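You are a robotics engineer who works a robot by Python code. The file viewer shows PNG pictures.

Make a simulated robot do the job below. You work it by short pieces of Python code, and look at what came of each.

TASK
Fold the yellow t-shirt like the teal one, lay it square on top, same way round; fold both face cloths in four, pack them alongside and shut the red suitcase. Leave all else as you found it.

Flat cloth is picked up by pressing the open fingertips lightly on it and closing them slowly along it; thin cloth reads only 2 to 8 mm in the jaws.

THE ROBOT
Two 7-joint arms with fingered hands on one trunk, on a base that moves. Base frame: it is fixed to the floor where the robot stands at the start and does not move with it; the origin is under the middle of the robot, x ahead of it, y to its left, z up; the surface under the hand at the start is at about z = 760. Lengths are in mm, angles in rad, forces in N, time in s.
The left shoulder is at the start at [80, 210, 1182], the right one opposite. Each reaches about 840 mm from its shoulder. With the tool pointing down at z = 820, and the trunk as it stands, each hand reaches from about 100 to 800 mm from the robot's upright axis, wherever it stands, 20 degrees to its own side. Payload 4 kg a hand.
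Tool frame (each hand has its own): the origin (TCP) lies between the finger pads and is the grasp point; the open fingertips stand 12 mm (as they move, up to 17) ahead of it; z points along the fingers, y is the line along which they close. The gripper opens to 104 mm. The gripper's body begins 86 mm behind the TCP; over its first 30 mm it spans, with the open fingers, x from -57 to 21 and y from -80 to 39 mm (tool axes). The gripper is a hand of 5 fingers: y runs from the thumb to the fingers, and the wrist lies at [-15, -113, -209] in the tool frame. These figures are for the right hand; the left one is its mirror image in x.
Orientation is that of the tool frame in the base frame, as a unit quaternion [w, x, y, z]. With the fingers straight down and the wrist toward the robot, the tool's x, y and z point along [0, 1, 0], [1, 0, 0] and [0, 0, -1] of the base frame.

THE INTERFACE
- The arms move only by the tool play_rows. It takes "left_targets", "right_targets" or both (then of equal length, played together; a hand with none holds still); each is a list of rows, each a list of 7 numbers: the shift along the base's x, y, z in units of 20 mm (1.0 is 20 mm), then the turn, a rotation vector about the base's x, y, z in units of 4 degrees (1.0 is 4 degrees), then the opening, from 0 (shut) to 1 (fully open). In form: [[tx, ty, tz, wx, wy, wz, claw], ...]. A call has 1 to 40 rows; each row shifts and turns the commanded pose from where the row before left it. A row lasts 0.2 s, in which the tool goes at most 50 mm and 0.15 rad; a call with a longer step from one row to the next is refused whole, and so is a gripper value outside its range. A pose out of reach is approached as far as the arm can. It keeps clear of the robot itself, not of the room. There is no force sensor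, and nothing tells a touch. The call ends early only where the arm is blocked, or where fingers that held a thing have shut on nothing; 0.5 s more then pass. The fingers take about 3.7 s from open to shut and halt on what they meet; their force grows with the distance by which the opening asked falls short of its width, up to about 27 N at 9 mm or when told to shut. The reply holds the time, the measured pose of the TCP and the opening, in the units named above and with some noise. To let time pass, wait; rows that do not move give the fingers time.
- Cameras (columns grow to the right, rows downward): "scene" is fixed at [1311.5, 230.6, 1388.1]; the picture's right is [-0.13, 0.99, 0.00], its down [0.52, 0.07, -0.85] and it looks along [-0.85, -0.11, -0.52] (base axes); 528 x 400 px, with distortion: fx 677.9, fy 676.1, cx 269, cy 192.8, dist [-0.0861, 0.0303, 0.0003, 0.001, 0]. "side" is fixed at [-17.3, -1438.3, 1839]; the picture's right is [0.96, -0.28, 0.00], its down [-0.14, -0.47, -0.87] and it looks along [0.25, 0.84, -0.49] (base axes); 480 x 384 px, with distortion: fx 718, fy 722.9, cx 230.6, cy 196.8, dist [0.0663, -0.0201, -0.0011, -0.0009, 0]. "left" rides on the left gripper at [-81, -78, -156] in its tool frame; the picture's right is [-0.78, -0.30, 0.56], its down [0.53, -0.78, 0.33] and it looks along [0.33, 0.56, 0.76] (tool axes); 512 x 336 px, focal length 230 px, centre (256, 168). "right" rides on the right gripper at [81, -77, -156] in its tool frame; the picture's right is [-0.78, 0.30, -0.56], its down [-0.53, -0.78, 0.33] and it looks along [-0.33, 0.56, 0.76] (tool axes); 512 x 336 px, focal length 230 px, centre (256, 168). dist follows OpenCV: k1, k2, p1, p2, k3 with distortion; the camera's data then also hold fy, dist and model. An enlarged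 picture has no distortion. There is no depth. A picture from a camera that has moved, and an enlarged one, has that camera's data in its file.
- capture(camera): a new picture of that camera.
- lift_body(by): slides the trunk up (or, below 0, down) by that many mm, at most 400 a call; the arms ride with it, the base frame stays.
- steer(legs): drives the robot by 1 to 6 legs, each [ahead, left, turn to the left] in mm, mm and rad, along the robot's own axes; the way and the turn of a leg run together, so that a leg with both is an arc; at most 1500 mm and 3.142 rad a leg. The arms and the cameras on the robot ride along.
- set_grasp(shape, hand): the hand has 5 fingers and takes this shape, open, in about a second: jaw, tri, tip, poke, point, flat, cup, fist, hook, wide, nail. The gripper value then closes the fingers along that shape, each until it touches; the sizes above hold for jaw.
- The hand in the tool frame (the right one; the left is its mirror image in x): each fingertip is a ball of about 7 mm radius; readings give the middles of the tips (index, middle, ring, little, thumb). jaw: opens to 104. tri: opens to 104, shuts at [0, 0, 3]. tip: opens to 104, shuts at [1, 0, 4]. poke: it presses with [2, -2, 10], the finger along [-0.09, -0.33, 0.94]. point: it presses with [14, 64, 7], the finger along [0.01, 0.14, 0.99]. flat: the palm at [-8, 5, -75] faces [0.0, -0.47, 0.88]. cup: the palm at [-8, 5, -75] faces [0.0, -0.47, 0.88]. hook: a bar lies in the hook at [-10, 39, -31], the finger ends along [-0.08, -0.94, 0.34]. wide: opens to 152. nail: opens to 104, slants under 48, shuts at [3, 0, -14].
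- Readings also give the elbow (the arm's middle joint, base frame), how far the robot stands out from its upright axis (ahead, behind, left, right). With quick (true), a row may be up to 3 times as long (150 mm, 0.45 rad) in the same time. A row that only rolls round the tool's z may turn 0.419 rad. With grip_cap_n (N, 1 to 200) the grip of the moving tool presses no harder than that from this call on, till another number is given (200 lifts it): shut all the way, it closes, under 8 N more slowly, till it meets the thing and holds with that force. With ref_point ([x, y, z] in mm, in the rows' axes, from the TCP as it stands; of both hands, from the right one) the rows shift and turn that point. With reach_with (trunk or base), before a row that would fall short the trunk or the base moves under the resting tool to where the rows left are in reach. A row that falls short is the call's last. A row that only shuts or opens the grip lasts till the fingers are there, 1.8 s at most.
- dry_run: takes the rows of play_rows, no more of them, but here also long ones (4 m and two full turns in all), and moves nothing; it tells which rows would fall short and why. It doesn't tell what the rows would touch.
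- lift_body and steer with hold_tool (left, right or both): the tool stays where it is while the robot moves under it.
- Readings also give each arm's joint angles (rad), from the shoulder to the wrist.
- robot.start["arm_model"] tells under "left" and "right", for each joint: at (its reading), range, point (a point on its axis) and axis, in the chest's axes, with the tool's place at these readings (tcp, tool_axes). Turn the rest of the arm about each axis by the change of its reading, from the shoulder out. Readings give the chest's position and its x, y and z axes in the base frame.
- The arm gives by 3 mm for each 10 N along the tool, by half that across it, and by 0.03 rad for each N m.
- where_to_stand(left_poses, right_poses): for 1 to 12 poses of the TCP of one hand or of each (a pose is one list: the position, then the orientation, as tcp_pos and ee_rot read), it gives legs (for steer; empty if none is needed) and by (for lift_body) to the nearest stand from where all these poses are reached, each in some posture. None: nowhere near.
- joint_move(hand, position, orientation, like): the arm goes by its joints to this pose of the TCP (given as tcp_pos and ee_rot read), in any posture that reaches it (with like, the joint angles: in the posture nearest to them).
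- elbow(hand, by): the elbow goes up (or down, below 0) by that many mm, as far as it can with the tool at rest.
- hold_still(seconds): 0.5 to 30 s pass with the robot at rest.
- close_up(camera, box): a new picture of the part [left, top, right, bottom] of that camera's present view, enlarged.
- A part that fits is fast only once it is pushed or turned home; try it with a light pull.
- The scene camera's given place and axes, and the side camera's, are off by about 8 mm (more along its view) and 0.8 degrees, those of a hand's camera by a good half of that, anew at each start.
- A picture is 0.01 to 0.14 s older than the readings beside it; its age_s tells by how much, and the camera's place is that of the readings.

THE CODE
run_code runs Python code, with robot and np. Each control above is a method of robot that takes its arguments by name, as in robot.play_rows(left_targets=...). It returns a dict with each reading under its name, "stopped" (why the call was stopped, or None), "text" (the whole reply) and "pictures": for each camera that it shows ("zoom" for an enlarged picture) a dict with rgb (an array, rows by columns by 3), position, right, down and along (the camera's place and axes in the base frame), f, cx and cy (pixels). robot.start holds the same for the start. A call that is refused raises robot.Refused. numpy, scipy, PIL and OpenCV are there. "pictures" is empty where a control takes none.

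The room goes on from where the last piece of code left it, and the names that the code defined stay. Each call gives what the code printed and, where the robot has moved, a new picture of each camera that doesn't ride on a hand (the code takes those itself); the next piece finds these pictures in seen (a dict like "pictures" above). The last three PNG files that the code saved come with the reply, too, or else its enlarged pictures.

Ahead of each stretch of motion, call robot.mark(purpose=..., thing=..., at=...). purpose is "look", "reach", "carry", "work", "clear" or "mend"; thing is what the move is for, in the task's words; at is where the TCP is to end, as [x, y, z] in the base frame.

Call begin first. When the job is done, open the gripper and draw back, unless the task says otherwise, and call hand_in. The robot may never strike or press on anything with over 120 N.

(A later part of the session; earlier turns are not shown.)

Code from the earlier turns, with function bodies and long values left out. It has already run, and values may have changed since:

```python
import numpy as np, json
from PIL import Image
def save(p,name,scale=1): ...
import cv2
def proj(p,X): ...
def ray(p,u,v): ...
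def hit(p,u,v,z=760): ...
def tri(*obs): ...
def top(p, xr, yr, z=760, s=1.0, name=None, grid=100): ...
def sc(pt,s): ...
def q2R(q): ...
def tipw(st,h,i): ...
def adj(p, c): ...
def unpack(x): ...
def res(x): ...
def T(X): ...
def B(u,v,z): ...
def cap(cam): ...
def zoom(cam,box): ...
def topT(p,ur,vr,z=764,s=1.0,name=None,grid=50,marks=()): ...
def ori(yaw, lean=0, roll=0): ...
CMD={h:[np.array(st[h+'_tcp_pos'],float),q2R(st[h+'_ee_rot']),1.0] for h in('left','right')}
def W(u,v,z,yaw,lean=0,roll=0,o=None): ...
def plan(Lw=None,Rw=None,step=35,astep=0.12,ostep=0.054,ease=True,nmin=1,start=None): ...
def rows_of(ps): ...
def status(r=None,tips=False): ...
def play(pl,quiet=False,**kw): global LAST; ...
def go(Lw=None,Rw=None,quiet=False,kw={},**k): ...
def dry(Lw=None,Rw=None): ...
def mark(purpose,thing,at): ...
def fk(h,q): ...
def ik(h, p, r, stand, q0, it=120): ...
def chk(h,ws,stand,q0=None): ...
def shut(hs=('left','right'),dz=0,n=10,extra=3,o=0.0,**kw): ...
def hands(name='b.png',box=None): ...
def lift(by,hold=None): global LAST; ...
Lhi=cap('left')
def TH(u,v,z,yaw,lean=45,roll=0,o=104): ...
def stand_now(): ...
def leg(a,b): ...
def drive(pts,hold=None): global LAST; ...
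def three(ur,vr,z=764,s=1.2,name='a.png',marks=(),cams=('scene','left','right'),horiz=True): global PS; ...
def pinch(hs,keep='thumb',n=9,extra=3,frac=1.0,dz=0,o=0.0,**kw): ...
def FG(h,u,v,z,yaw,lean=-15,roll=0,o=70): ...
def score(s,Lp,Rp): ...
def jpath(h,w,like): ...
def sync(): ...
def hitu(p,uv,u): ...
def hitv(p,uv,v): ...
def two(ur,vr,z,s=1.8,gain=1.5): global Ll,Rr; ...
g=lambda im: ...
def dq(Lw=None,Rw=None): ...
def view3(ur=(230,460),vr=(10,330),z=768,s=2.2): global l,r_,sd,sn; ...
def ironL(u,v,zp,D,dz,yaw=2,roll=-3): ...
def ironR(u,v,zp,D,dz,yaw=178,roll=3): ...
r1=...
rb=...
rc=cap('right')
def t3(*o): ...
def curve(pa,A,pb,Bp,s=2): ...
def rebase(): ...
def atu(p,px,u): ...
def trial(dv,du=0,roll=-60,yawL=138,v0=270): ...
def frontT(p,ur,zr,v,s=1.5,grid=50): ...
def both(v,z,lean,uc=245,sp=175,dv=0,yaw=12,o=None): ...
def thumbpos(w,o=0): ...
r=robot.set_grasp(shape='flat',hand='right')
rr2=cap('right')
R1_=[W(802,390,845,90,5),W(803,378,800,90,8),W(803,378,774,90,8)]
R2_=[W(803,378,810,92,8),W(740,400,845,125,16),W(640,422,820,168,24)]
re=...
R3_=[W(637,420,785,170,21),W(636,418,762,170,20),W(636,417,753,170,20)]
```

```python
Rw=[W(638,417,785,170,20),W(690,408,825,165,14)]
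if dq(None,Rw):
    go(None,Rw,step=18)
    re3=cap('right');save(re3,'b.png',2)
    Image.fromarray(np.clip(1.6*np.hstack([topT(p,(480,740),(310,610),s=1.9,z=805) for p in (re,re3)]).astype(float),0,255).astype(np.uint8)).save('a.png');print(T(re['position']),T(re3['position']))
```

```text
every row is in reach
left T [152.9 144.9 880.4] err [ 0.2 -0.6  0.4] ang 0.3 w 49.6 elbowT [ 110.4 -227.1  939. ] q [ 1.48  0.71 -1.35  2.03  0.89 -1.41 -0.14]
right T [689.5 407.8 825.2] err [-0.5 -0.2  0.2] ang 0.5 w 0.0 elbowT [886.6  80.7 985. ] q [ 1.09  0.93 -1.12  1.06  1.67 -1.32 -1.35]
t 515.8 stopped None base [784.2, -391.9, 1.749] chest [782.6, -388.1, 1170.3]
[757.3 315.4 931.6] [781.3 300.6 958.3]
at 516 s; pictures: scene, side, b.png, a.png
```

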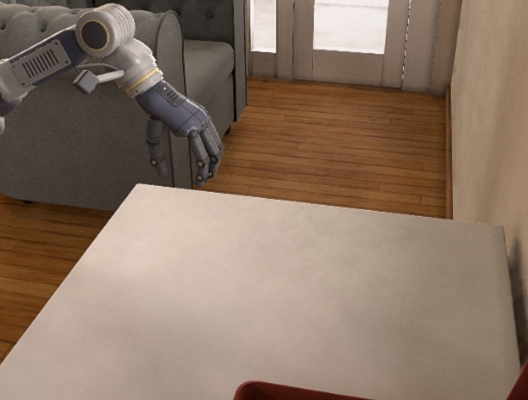

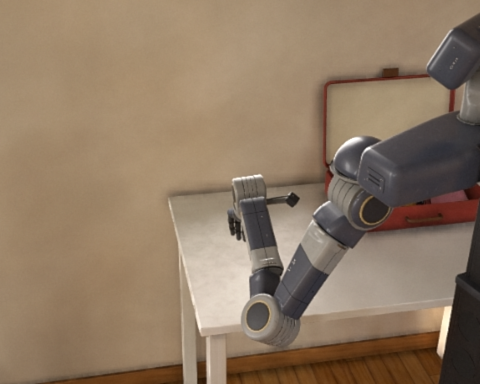

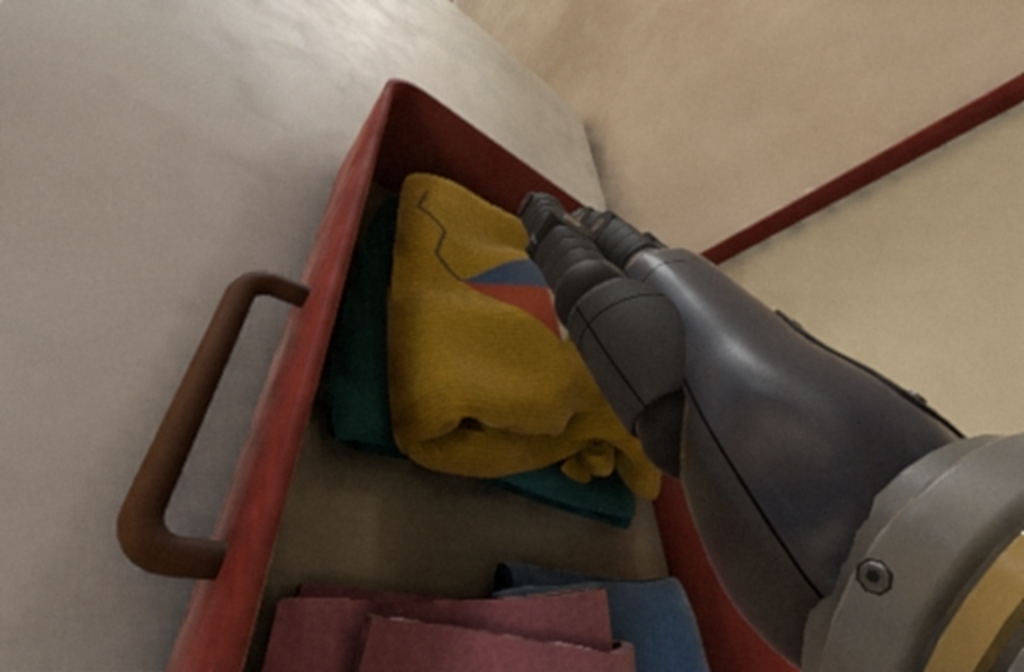

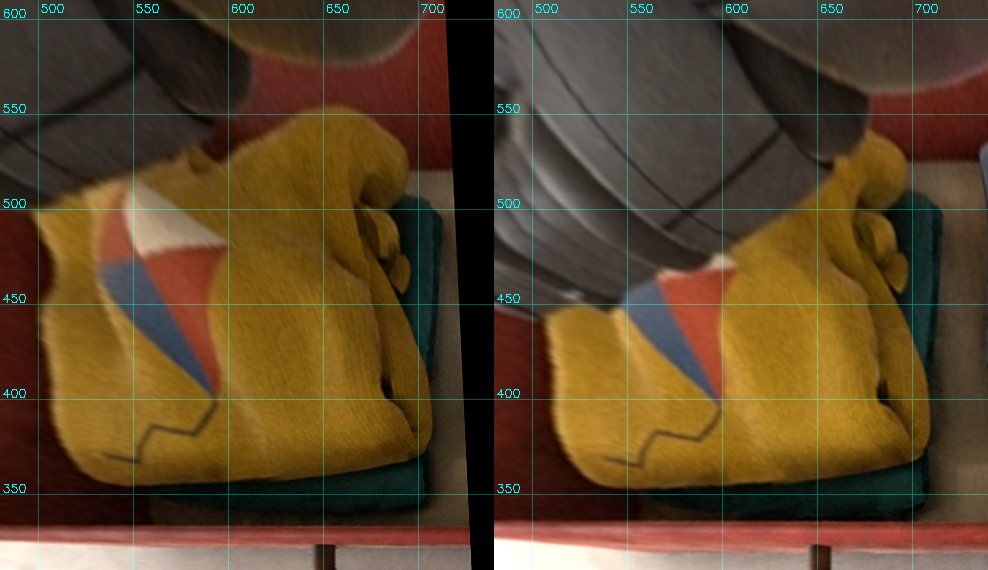

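```python
sl=zoom('side',[310,55,470,183]);save(sl,'a.png',2)
st_=zoom('side',[365,55,425,103]);save(st_,'b.png',2)
a=Image.fromarray(Lhi['rgb'].astype(np.uint8)).crop((70,60,230,200)).resize((960,840),Image.LANCZOS);a.save('c.png')
for k,p in globals().copy().items():
    if isinstance(p,dict) and 'rgb' in p:
        uv=proj(p,B(696,630,1105));h,w=p['rgb'].shape[:2]
        if np.all(np.isfinite(uv)) and 0<uv[0]<w and 0<uv[1]<h: print(k,uv.round(),T(p['position']),round(p['f']))
```

```text
v [390.  70.] [ -186.5 -1311.4  1839. ] 718
z5 [225.  60.] [ -186.5 -1311.4  1839. ] 2044
Lhi [104. 112.] [ -55.2  318.5 1319.4] 230
fs [393.  77.] [ -188.9 -1314.3  1840.3] 718
rd [348. 189.] [ 694.6  -14.3 1218. ] 230
sl [248.  66.] [ -188.9 -1314.3  1840.3] 2170
st_ [222. 174.] [ -188.9 -1314.3  1840.3] 5782
at 516 s; pictures: a.png, b.png, c.png
```

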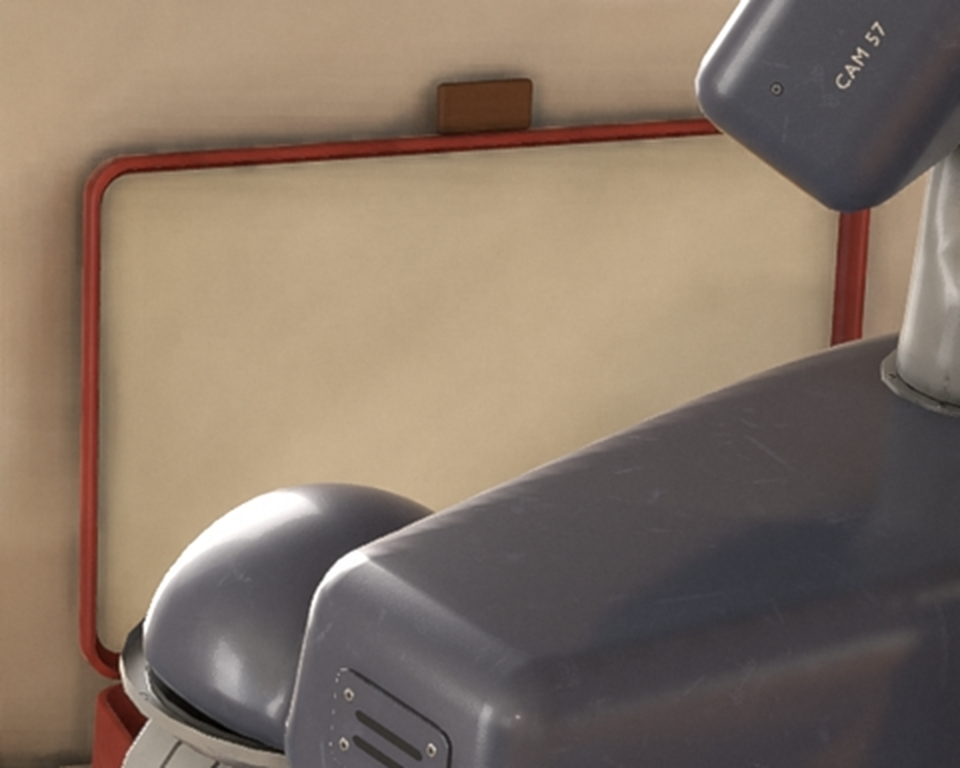

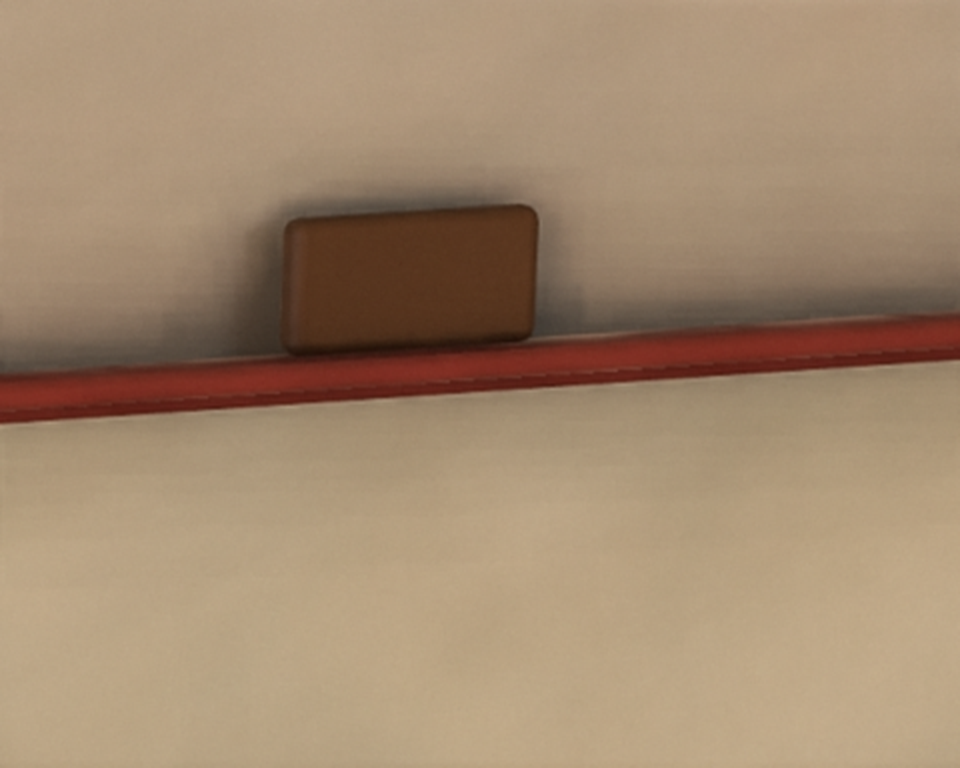

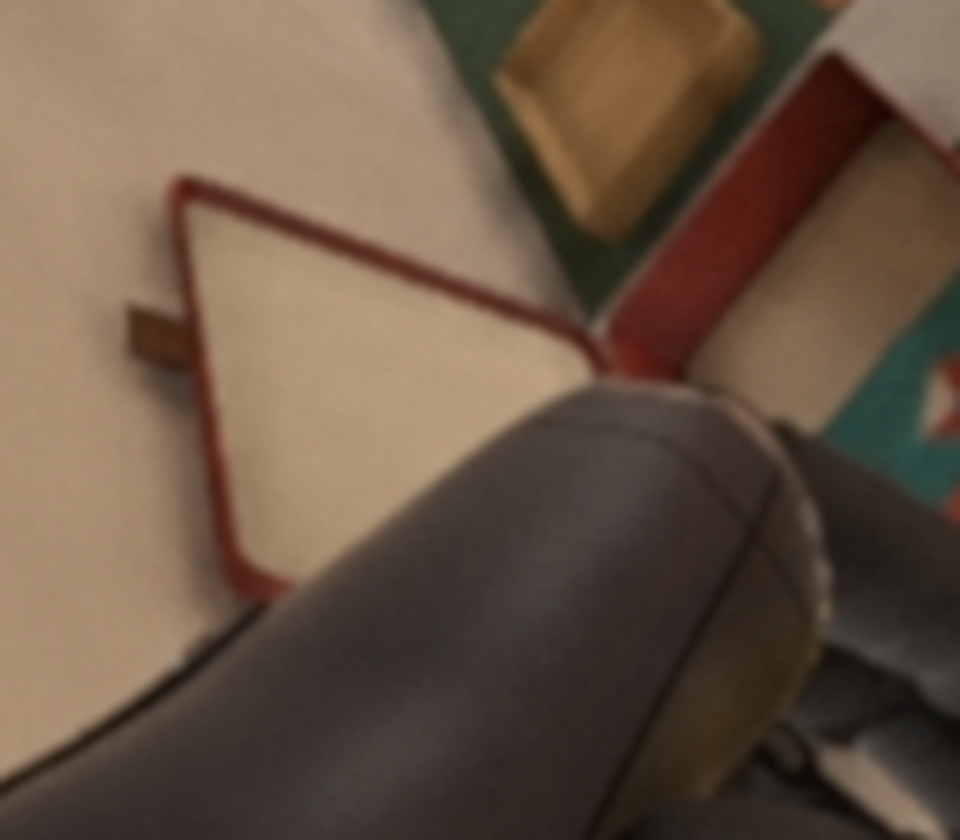

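```python
def Lp(x,y): return (70+(x+0.5)/6-0.5,60+(y+0.5)/6-0.5)
print('tab top right');t3((st_,*sc((536,207),2)),(Lhi,*Lp(130,305)))
print('tab top left');t3((st_,*sc((287,220),2)),(Lhi,*Lp(128,352)))
print('tab root left');t3((st_,*sc((287,355),2)),(Lhi,*Lp(190,372)))
print('lid TL');t3((sl,*sc((95,168),2)),(Lhi,*Lp(232,590)))
print('with u known: tab top',hitu(st_,sc((412,212),2),697),'root',hitu(st_,sc((408,349),2),697))
for px in((84,200),(82,400),(80,640)): print('left edge',hitu(sl,sc(px,2),491))
sn=cap('scene')
# wall: foot line along the table's back edge
print('wall shadow/skirting');
for k in ('rb','rc','re','re3','rr2'):
    p=globals()[k];print(k,T(p['position']))
print('right edge');curve(rb,[(560,122),(610,60),(655,8)],rr2,[(725,272),(800,228),(900,170),(1020,102)])
print('left edge');curve(re,[(760,297),(850,235),(940,180),(1015,130)],sl,[(100,680),(100,640),(100,400),(102,200)])
zs=zoom('scene',[440,200,528,400]);save(zs,'a.png',2)
```

```text
tab top right
[ 722.1  653.6 1125.1] [1.7 1.7]
tab top left
[ 672.4  654.4 1126.4] [2.6 2.6]
tab root left
[ 674.2  651.5 1100.3] [2.4 2.4]
lid TL
[ 493.4  651.2 1095.5] [2.4 2.4]
with u known: tab top [ 697.   653.3 1124. ] root [ 697.   648.1 1098.7]
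left edge [ 491.   658.4 1073.6]
left edge [491.  640.5 972.5]
left edge [491.  617.7 847.2]
wall shadow/skirting
rb [ 797.   164.9 1066.2]
rc [ 791.7   14.6 1066.4]
re [757.3 315.4 931.6]
re3 [781.3 300.6 958.3]
rr2 [ 719.6  383.2 1072.4]
right edge
(560, 122) [921.1 632.  863.5] [18.8 18.8]
(610, 60) [907.2 618.1 924. ] [0. 0.]
(655, 8) [911.1 637.4 970.9] [0.1 0.1]
left edge
(760, 297) [498.8 620.8 906.7] [0.3 0.3]
(850, 235) [496.5 628.1 976.1] [0.3 0.3]
(940, 180) [ 496.1  638.4 1033.9] [0.3 0.3]
(1015, 130) [ 495.2  643.3 1077.1] [0.2 0.2]
at 516 s; pictures: a.png
```

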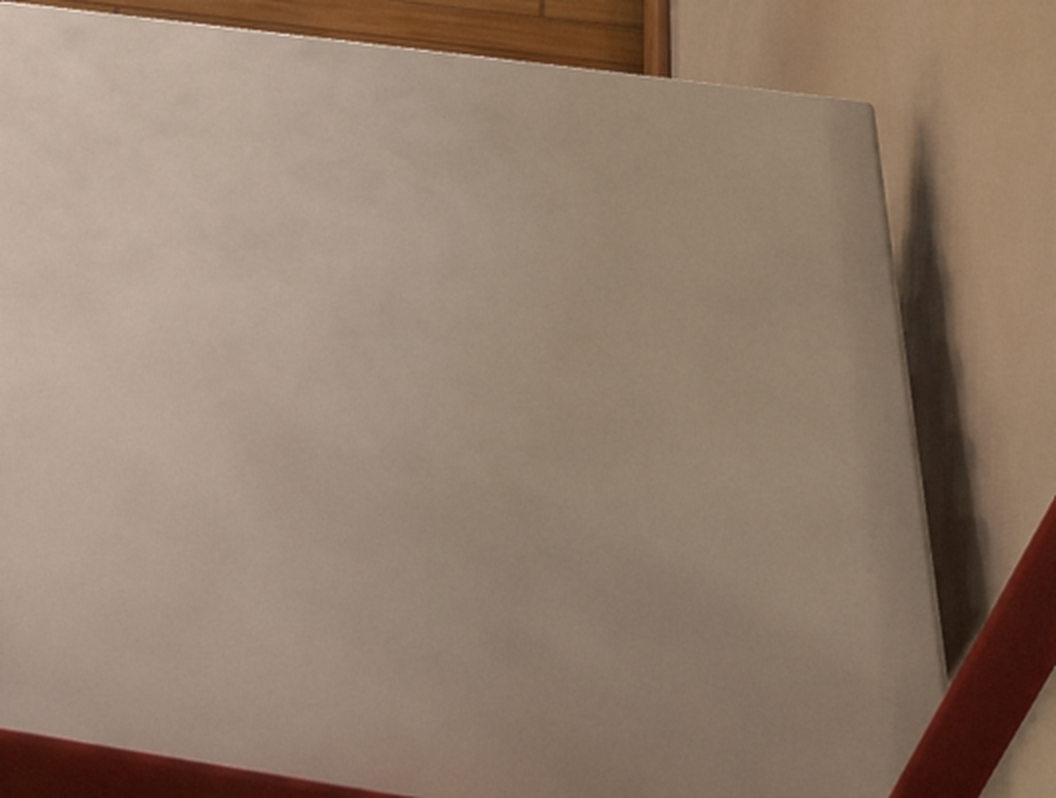

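```python
zw=zoom('scene',[400,80,528,230]);save(zw,'a.png',2)
sw=zoom('side',[0,300,240,384]);save(sw,'b.png',2)
print('table back corner',T(hit(zs,*sc((873,105),2))),T(hit(zs,*sc((947,680),2))))
print('skirt foot',T(hit(zs,*sc((644,70),2),0)),T(hit(zs,*sc((643,5),2),0)))
for z in(60,80,100,120): print('skirt top/wall',z,T(hit(zs,*sc((670,70),2),z)))
save(Lhi,'c.png',2)
```

```text
table back corner [  4.5 645.8 760. ] [336.1 644.5 760. ]
skirt foot [-1201.2   653.7     0. ] [-1320.    653.1     0. ]
skirt top/wall 60 [-1111.5   668.7    60. ]
skirt top/wall 80 [-1079.9   665.7    80. ]
skirt top/wall 100 [-1048.3   662.6   100. ]
skirt top/wall 120 [-1016.7   659.6   120. ]
at 516 s; pictures: a.png, b.png, c.png
```

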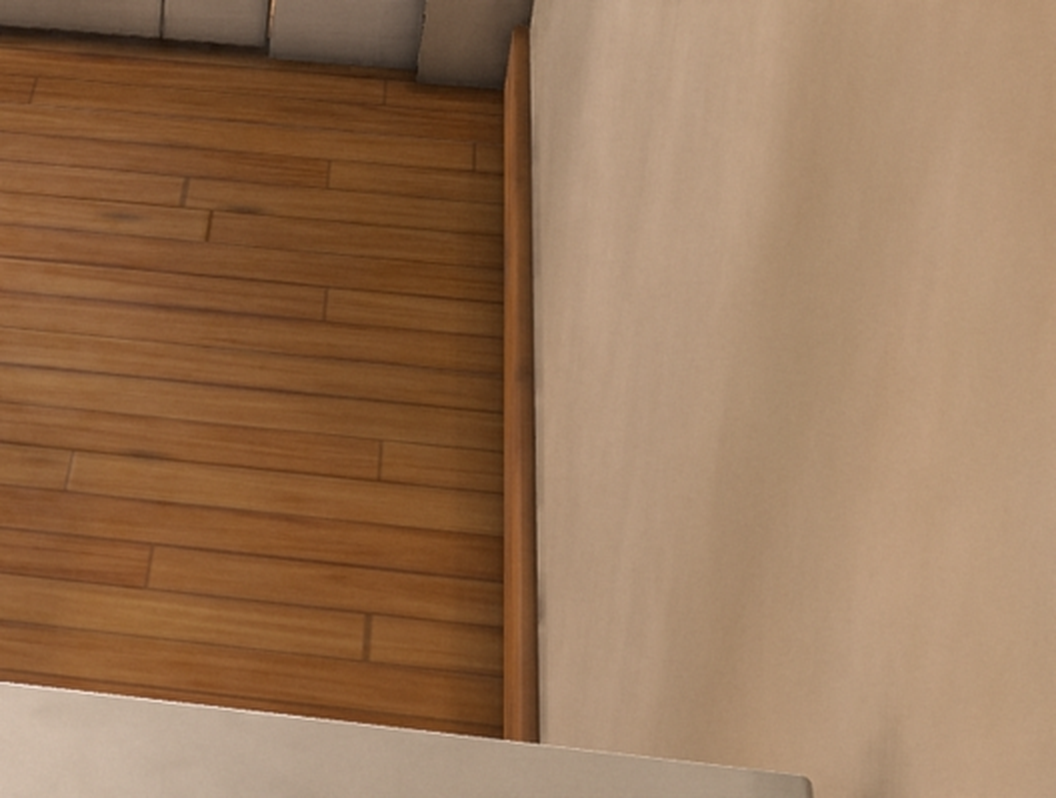

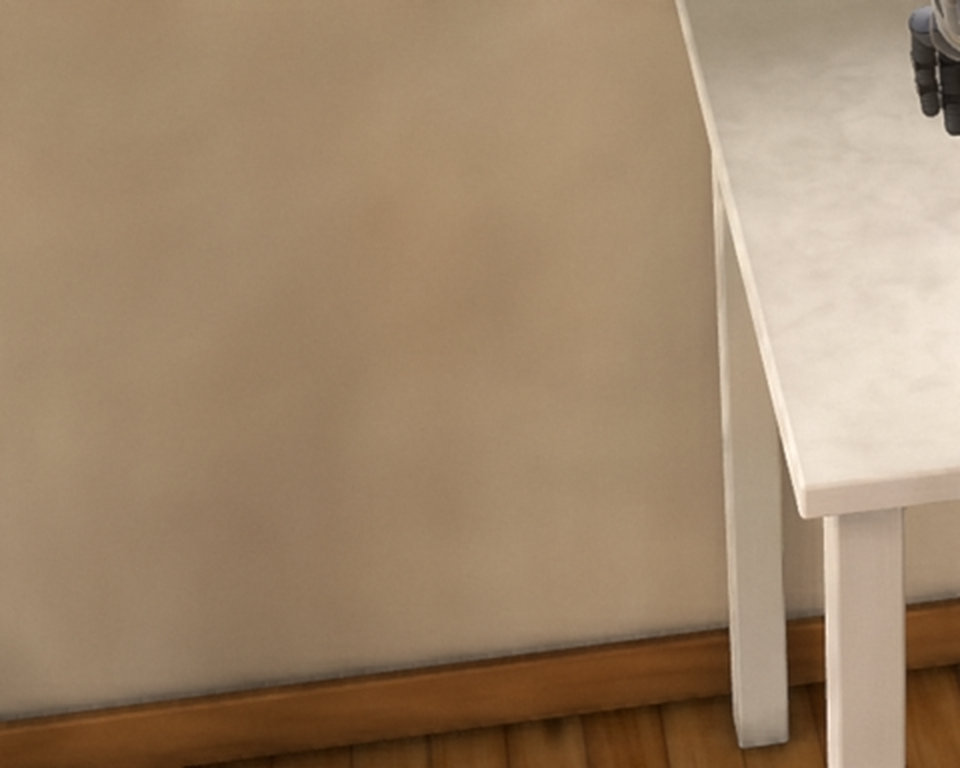

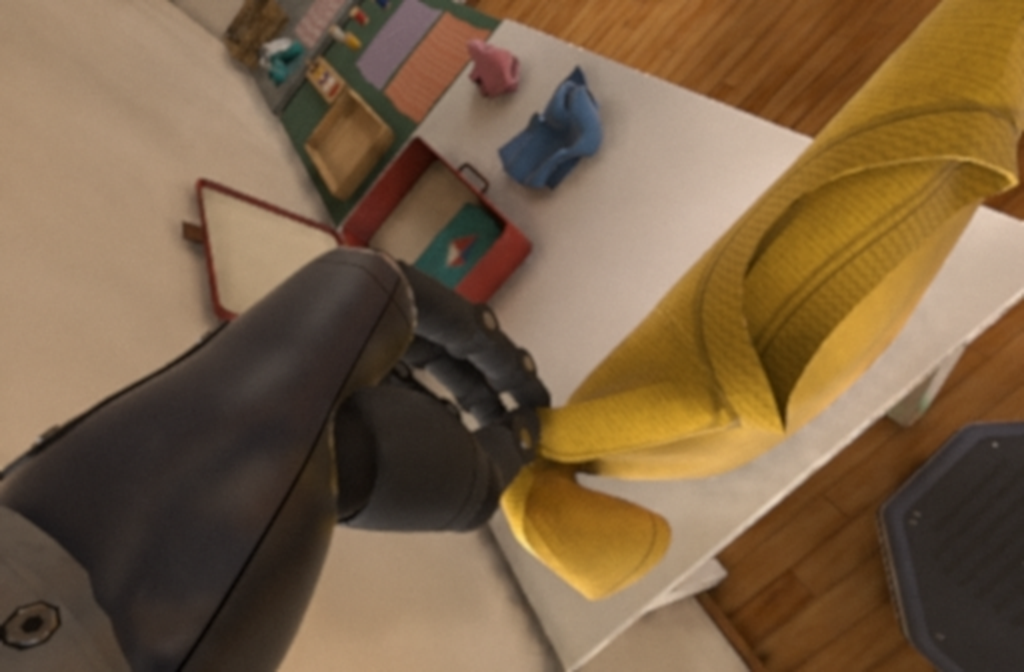

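```python
print('hinge');H1=t3((rr2,*sc((548,238),2)),(rb,*sc((461,77),2)))
H2=t3((rb,*sc((497,107),2)),(r1,*proj(r1,B(850,590,836))))
a=np.array(Image.fromarray(r1['rgb'].astype(np.uint8)).resize((1024,672),Image.LANCZOS));b=np.array(Image.fromarray(rb['rgb'].astype(np.uint8)).resize((1024,672),Image.LANCZOS))
Image.fromarray(np.clip(1.5*np.vstack([a,b]).astype(float),0,255).astype(np.uint8)).save('a.png')
def arc(th,roll,r=283,hv=590,hz=838,u=697,o=None):
    t=np.radians(th);w=W(u,hv-r*np.cos(t),hz+r*np.sin(t),0,0,roll,o);return (w[0]-w[1].apply([0,0,3.5]),w[1],w[2])
pre=[W(700,430,930,120,10,10),W(700,480,1080,50,5,35),W(697,590,1160,0,0,52)]
for roll in (45,52,60):
    print(roll,end=' ');dq(None,pre+[arc(t,roll) for t in (103.3,90,75,60,45,30,15,3.3)])
chk('right',pre+[arc(t,52) for t in (103.3,90,60,30,3.3)],(*stand_now(),1170))
```

```text
hinge
[808.5 594.9 832.6] [0.8 0.8]
[849.9 589.7 836. ] [0.1 0.1]
45 every row is in reach
52 every row is in reach
60 every row is in reach
  right [700. 430. 930.] err 0 0 lim 0.65 q [ 1.22  1.04 -1.16  1.48  1.3  -1.1  -0.19] elbow [ 922.   64. 1011.]
  right [ 700.  480. 1080.] err 0 0 lim 0.70 q [ 1.04  1.32 -1.1   1.68  0.67 -1.4   1.55] elbow [ 919.  125. 1088.]
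  right [ 697.  590. 1160.] err 0 0 lim 0.84 q [ 0.33  1.4  -0.67  0.98 -0.21 -1.69  2.11] elbow [ 734.  223. 1103.]
  right [ 697.   652.3 1115.6] err 0 0 lim 0.71 q [ 0.16  1.41 -0.39  0.58 -0.49 -1.38  2.13] elbow [ 680.  224. 1105.]
  right [ 697.   587.2 1123.2] err 0 0 lim 0.74 q [-0.01  1.19  0.05  1.03 -0.87 -1.48  1.85] elbow [ 630.  193. 1041.]
  right [ 697.   445.7 1085.2] err 0 0 lim 0.70 q [-0.55  0.92  0.64  1.71 -1.24 -1.41  1.51] elbow [529.  81. 977.]
  right [697.  342.2 981.7] err 0 0 lim 0.68 q [-1.09  0.49  1.06  2.06 -1.2  -1.37  1.72] elbow [572. -58. 900.]
  right [697.  304.7 856.4] err 0 0 lim 0.79 q [-0.83 -0.12  0.5   1.94 -0.96 -1.54  2.37] elbow [ 747. -101.  874.]
at 516 s; pictures: scene, side, a.png
```

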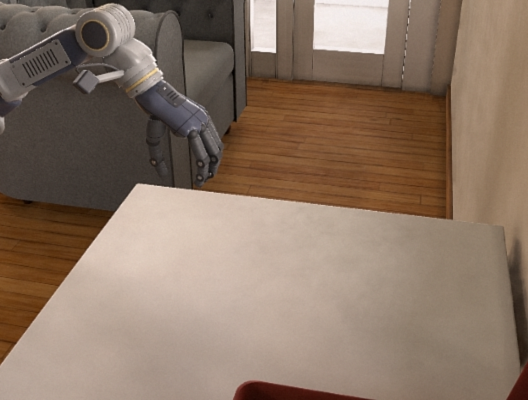

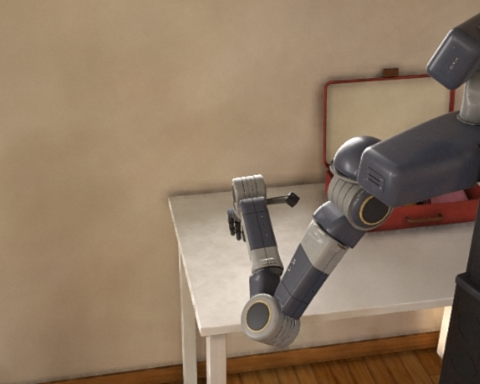

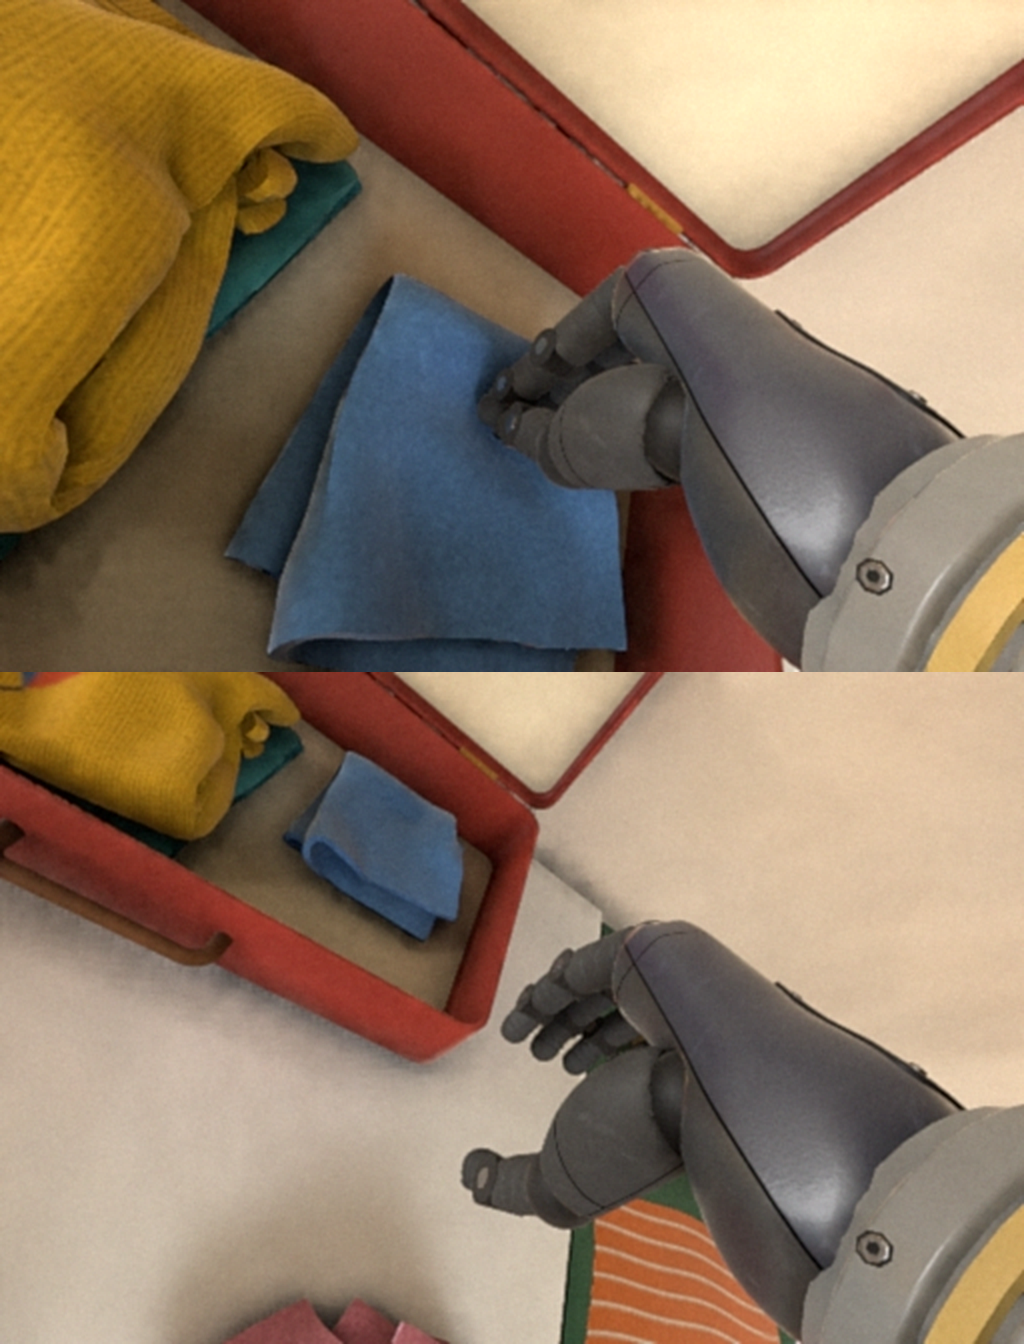

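```python
t3((r1,*sc((630,188),2)),(rb,*sc((461,77),2)),(rr2,*sc((548,238),2)))
t3((r1,*sc((681,229),2)),(rb,*sc((497,107),2)))
print('front rim corner');t3((rb,*sc((483,350),2)),(rc,*sc((528,212),2)))
print('back rim corner');t3((rb,*sc((538,155),2)),(rc,*sc((559,87),2)))
mark('reach','red suitcase lid',B(697,652,1116))
r=robot.set_grasp(shape='tip',hand='right');LAST=r;CMD['right'][2]=1.0
status(r,tips=True)
```

```text
[808.6 591.6 835.5] [1.7 0.7 2. ]
[850.4 595.7 834.2] [1.5 1.5]
front rim corner
[903.8 333.6 836.7] [1.2 1.2]
back rim corner
[908.1 582.5 828.3] [0.3 0.3]
left T [153.  144.8 880.5] err [ 0.3 -0.7  0.5] ang 0.3 w 49.6 elbowT [ 110.4 -227.1  939. ] q [ 1.48  0.71 -1.35  2.03  0.89 -1.41 -0.14]
   tips [[-6.7, 31.4, 4.2], [11.2, 33.1, 3.8], [28.0, 31.9, 0.0], [43.3, 34.9, -11.8], [1.0, -32.9, 3.0]] z [869.4, 869.8, 873.6, 885.4, 870.4]
right T [689.3 407.8 825. ] err [-0.7 -0.2  0. ] ang 0.5 w 100.0 elbowT [886.6  80.7 985. ] q [ 1.09  0.93 -1.12  1.06  1.67 -1.32 -1.35]
   tips [[0.2, 59.2, 1.6], [-8.8, -3.6, -42.1], [-25.2, -8.1, -48.7], [-38.4, -7.9, -55.2], [11.3, -53.4, 4.4]] z [831.0, 858.0, 863.3, 869.7, 800.6]
t 516.7 stopped None base [784.2, -391.9, 1.749] chest [782.7, -388.1, 1170.3]
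at 517 s; pictures: scene, side
```

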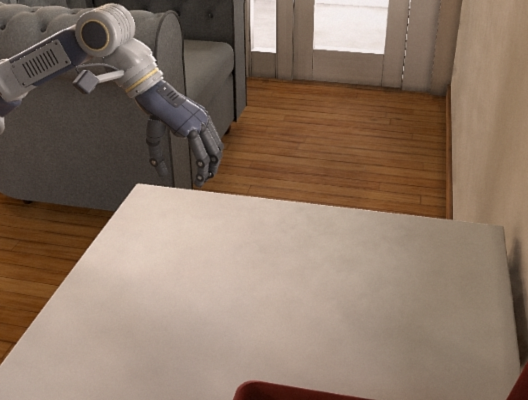

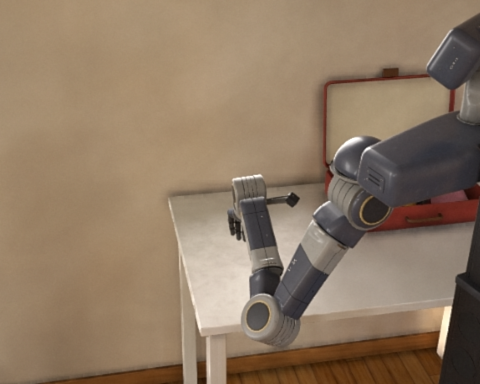

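```python
Rw=[W(690,408,870,163,12,0,100),W(715,410,945,120,0,0,90),W(730,430,1000,85,0,10,80)]
R2=[W(705,510,1100,35,0,40,74),W(697,610,1148,0,0,52,72)]
if dq(None,Rw+R2+[arc(t,52) for t in (103.3,90,75,60,45,30,15,3.3)]):
    go(None,Rw,step=35)
    rf=cap('right');save(rf,'b.png',2)
    zf=zoom('right',[0,130,320,336]);save(zf,'c.png',2)
    Image.fromarray(np.clip(1.5*topT(rf,(480,920),(300,610),s=2.2,z=790).astype(float),0,255).astype(np.uint8)).save('a.png')
```

```text
every row is in reach
left T [153.  144.8 880.5] err [ 0.3 -0.7  0.5] ang 0.3 w 49.6 elbowT [ 109.4 -227.2  939. ] q [ 1.47  0.71 -1.35  2.03  0.9  -1.41 -0.14]
right T [729.2 430.5 999.8] err [-0.8  0.6 -0.2] ang 0.3 w 80.4 elbowT [ 933.3   96.9 1069. ] q [ 1.16  1.26 -1.12  1.62  0.98 -1.4   0.68]
t 520.4 stopped None base [784.2, -391.9, 1.749] chest [782.7, -388.2, 1169.5]
at 520 s; pictures: scene, side, b.png, c.png, a.png
```

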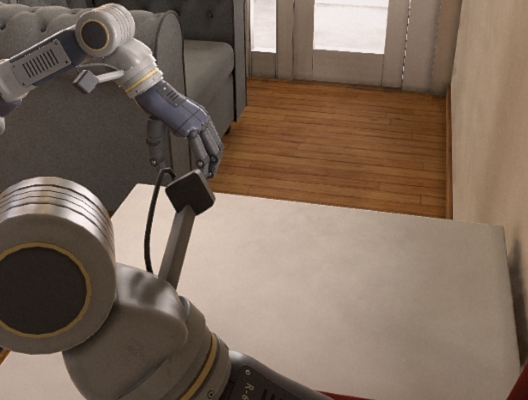

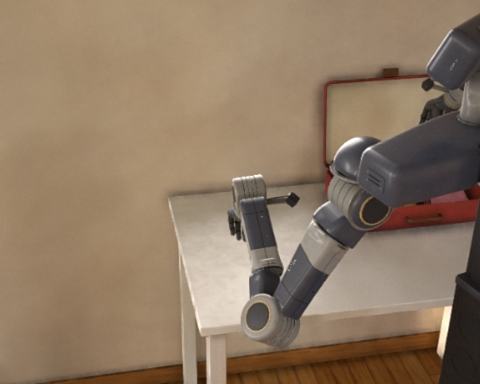

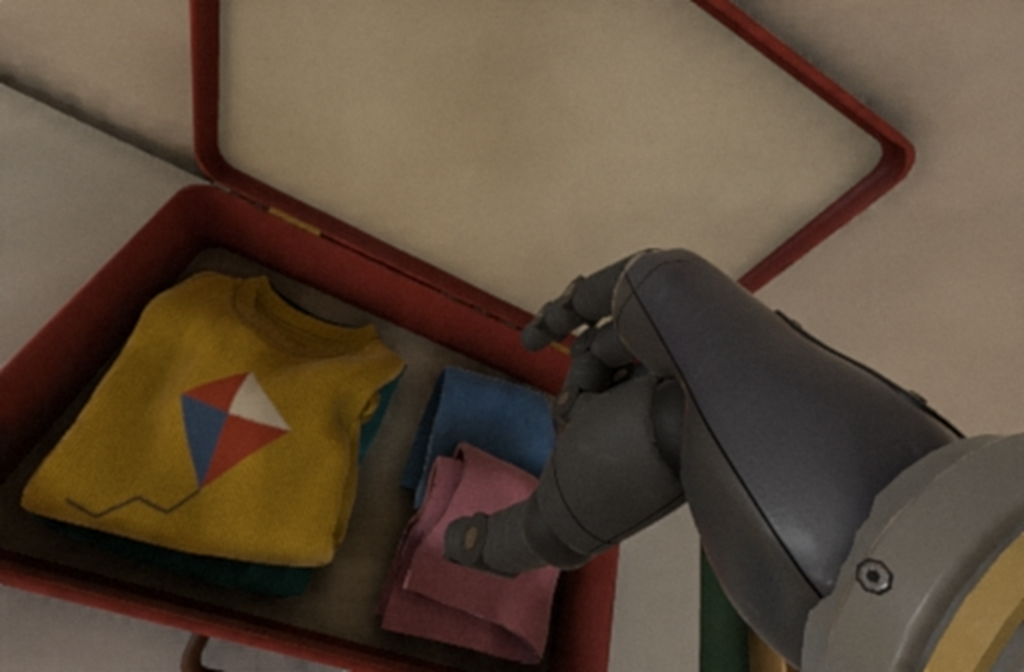

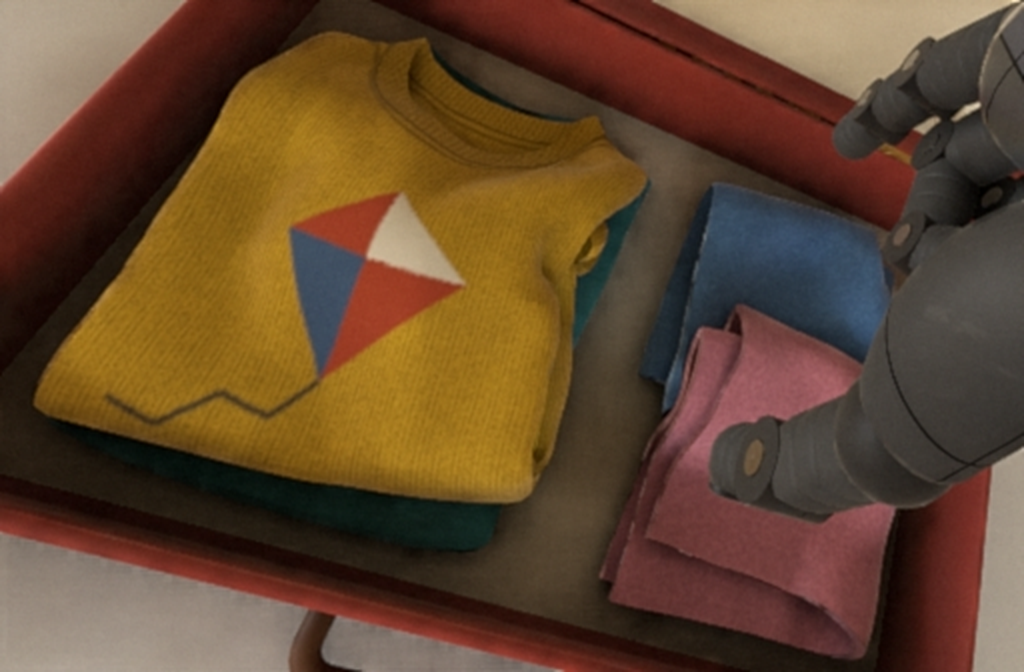

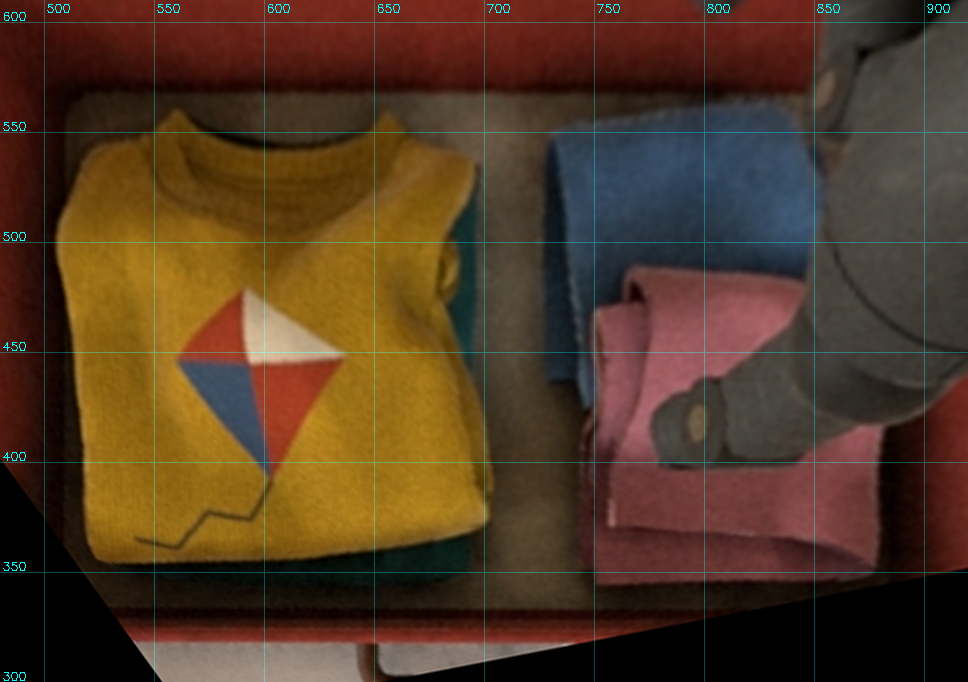

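```python
if dq(None,R2):
    go(None,R2,step=35)
    status(tips=True)
    rg=cap('right');save(rg,'b.png',2)
    zg=zoom('right',[170,130,350,290]);save(zg,'c.png',2)
    st2=zoom('side',[355,40,435,104]);save(st2,'a.png',2)
```

```text
every row is in reach
left T [152.5 144.7 880.4] err [-0.2 -0.8  0.4] ang 0.3 w 49.6 elbowT [ 109.5 -228.2  939. ] q [ 1.48  0.71 -1.35  2.03  0.9  -1.41 -0.14]
right T [ 695.5  610.2 1147.6] err [-1.5  0.3 -0.4] ang 0.5 w 70.8 elbowT [ 764.3  227.6 1143. ] q [ 0.42  1.52 -1.01  0.91  0.12 -1.64  2.28]
t 524.0 stopped None base [784.2, -391.9, 1.749] chest [781.9, -387.5, 1169.3]
left T [152.5 144.7 880.4] err [-0.2 -0.8  0.4] ang 0.3 w 49.6 elbowT [ 109.5 -228.2  939. ] q [ 1.48  0.71 -1.35  2.03  0.9  -1.41 -0.14]
   tips [[-6.7, 31.4, 4.2], [11.2, 33.1, 3.8], [28.0, 31.9, 0.0], [43.3, 34.9, -11.8], [1.0, -32.9, 3.0]] z [869.3, 869.7, 873.5, 885.3, 870.3]
right T [ 695.5  610.2 1147.6] err [-1.5  0.3 -0.4] ang 0.5 w 70.8 elbowT [ 764.3  227.6 1143. ] q [ 0.42  1.52 -1.01  0.91  0.12 -1.64  2.28]
   tips [[-0.2, 42.7, 4.5], [-8.5, -3.7, -46.6], [-25.4, -7.3, -55.9], [-36.7, -8.2, -61.1], [-0.3, -44.7, 2.6]] z [1137.9, 1162.8, 1155.2, 1149.6, 1138.5]
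t 524.0 stopped None base [784.2, -391.9, 1.749] chest [781.9, -387.5, 1169.3]
at 524 s; pictures: scene, side, b.png, c.png, a.png
```

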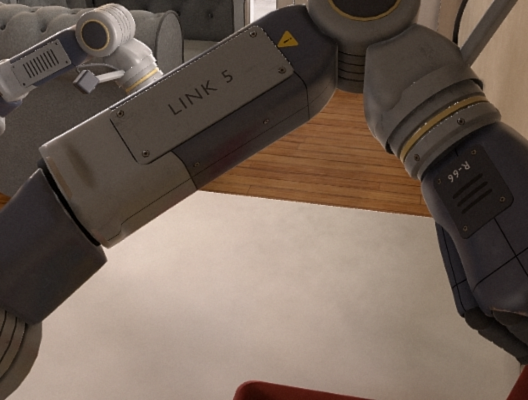

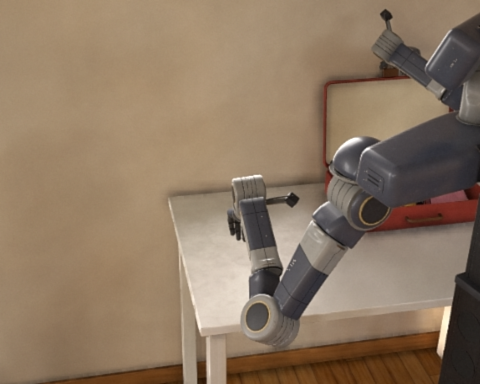

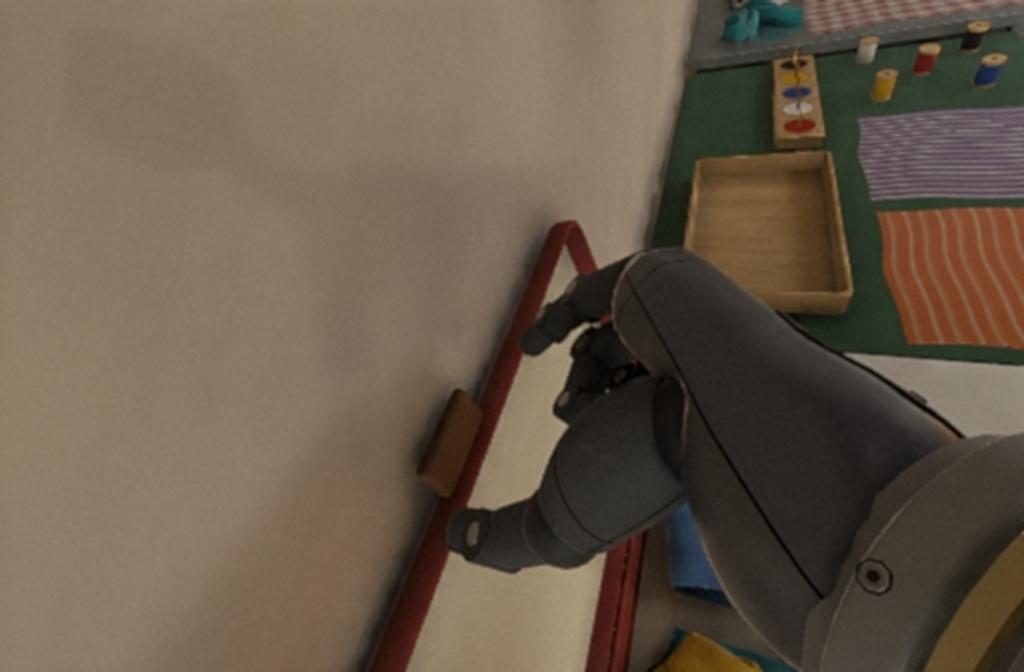

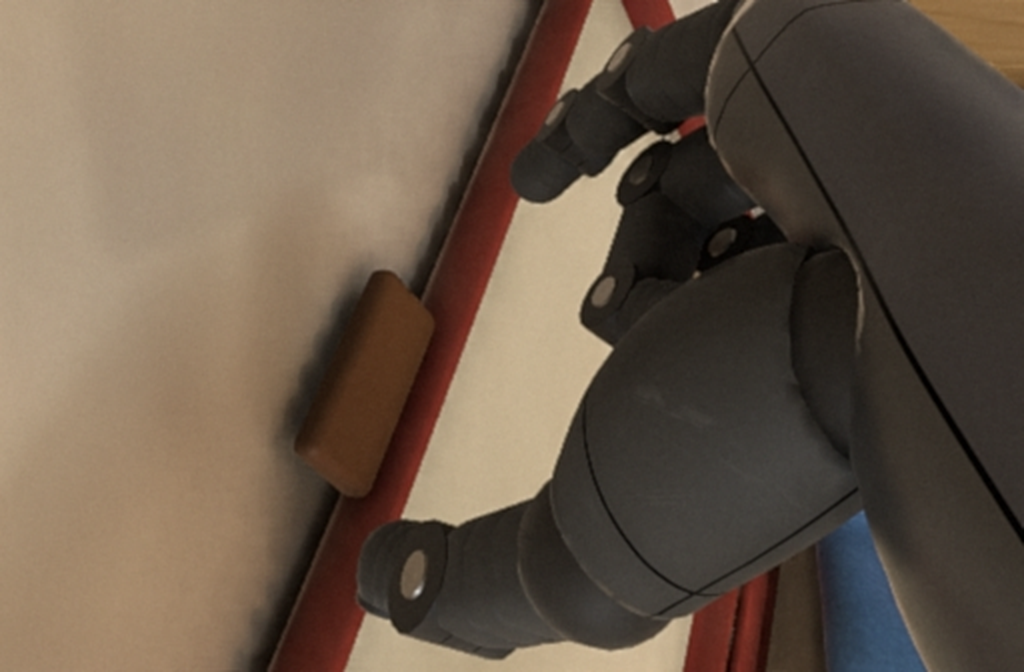

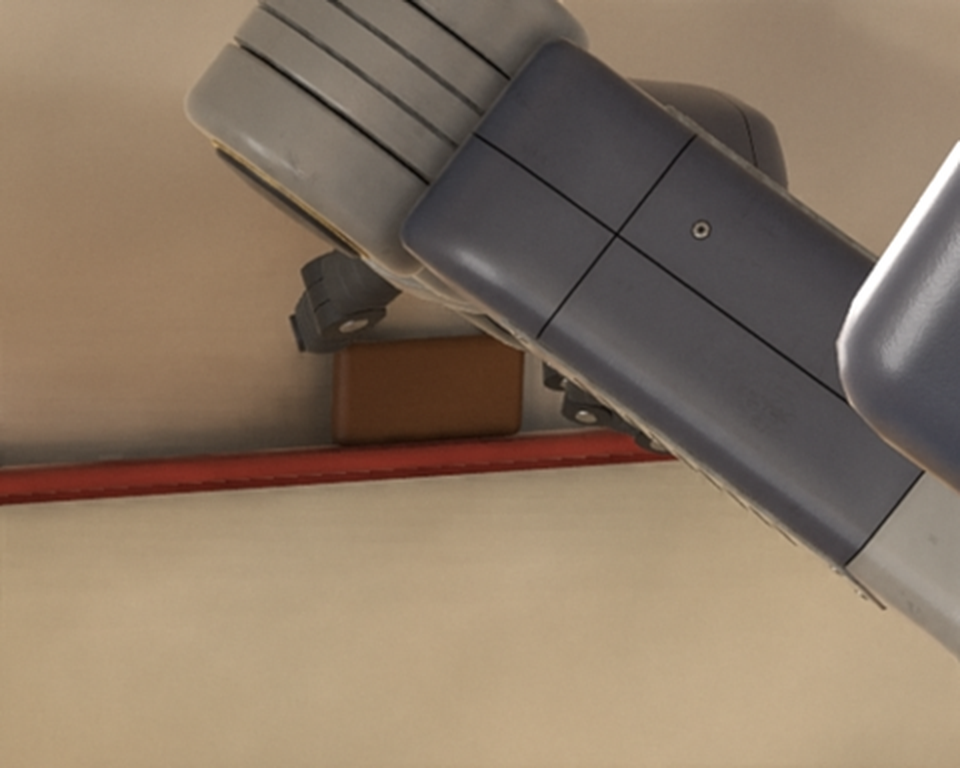

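```python
P=[t3((zg,*sc(a,2)),(st2,*sc(b,2))) for a,b in (((301,449),(336,351)),((386,273),(521,337)),((358,494),(337,442)),((431,322),(519,432)))]
print('lid TR');t3((rg,*sc((572,226),2)),(rf,*sc((912,155),2)))
# check the camera against the fingertips
tp=np.array(LAST['right_fingertips']);Rr_=q2R(LAST['right_ee_rot']);Xt=np.array(LAST['right_tcp_pos'])+Rr_.apply(tp)
im=np.array(Image.fromarray(zg['rgb'].astype(np.uint8)).resize((1024,672),Image.LANCZOS));im2=np.array(Image.fromarray(st2['rgb'].astype(np.uint8)).resize((960,768),Image.LANCZOS))
for X in Xt[[0,4]]:
    for p,I in((zg,im),(st2,im2)):
        uv=(proj(p,X)+0.5)*2;rad=7*p['f']/np.linalg.norm(X-p['position'])*2;cv2.circle(I,(int(uv[0]),int(uv[1])),int(rad),(0,255,255),1)
Image.fromarray(im).save('a.png');Image.fromarray(im2).save('b.png')
```

```text
[ 674.2  656.5 1121. ] [0.6 0.6]
[ 721.5  653.6 1122.6] [0.1 0.1]
[ 674.1  650.6 1099.1] [0.3 0.3]
[ 722.1  649.5 1098.9] [0.1 0.1]
lid TR
[ 895.4  639.5 1094.3] [1.6 1.6]
at 524 s; pictures: a.png, b.png
```

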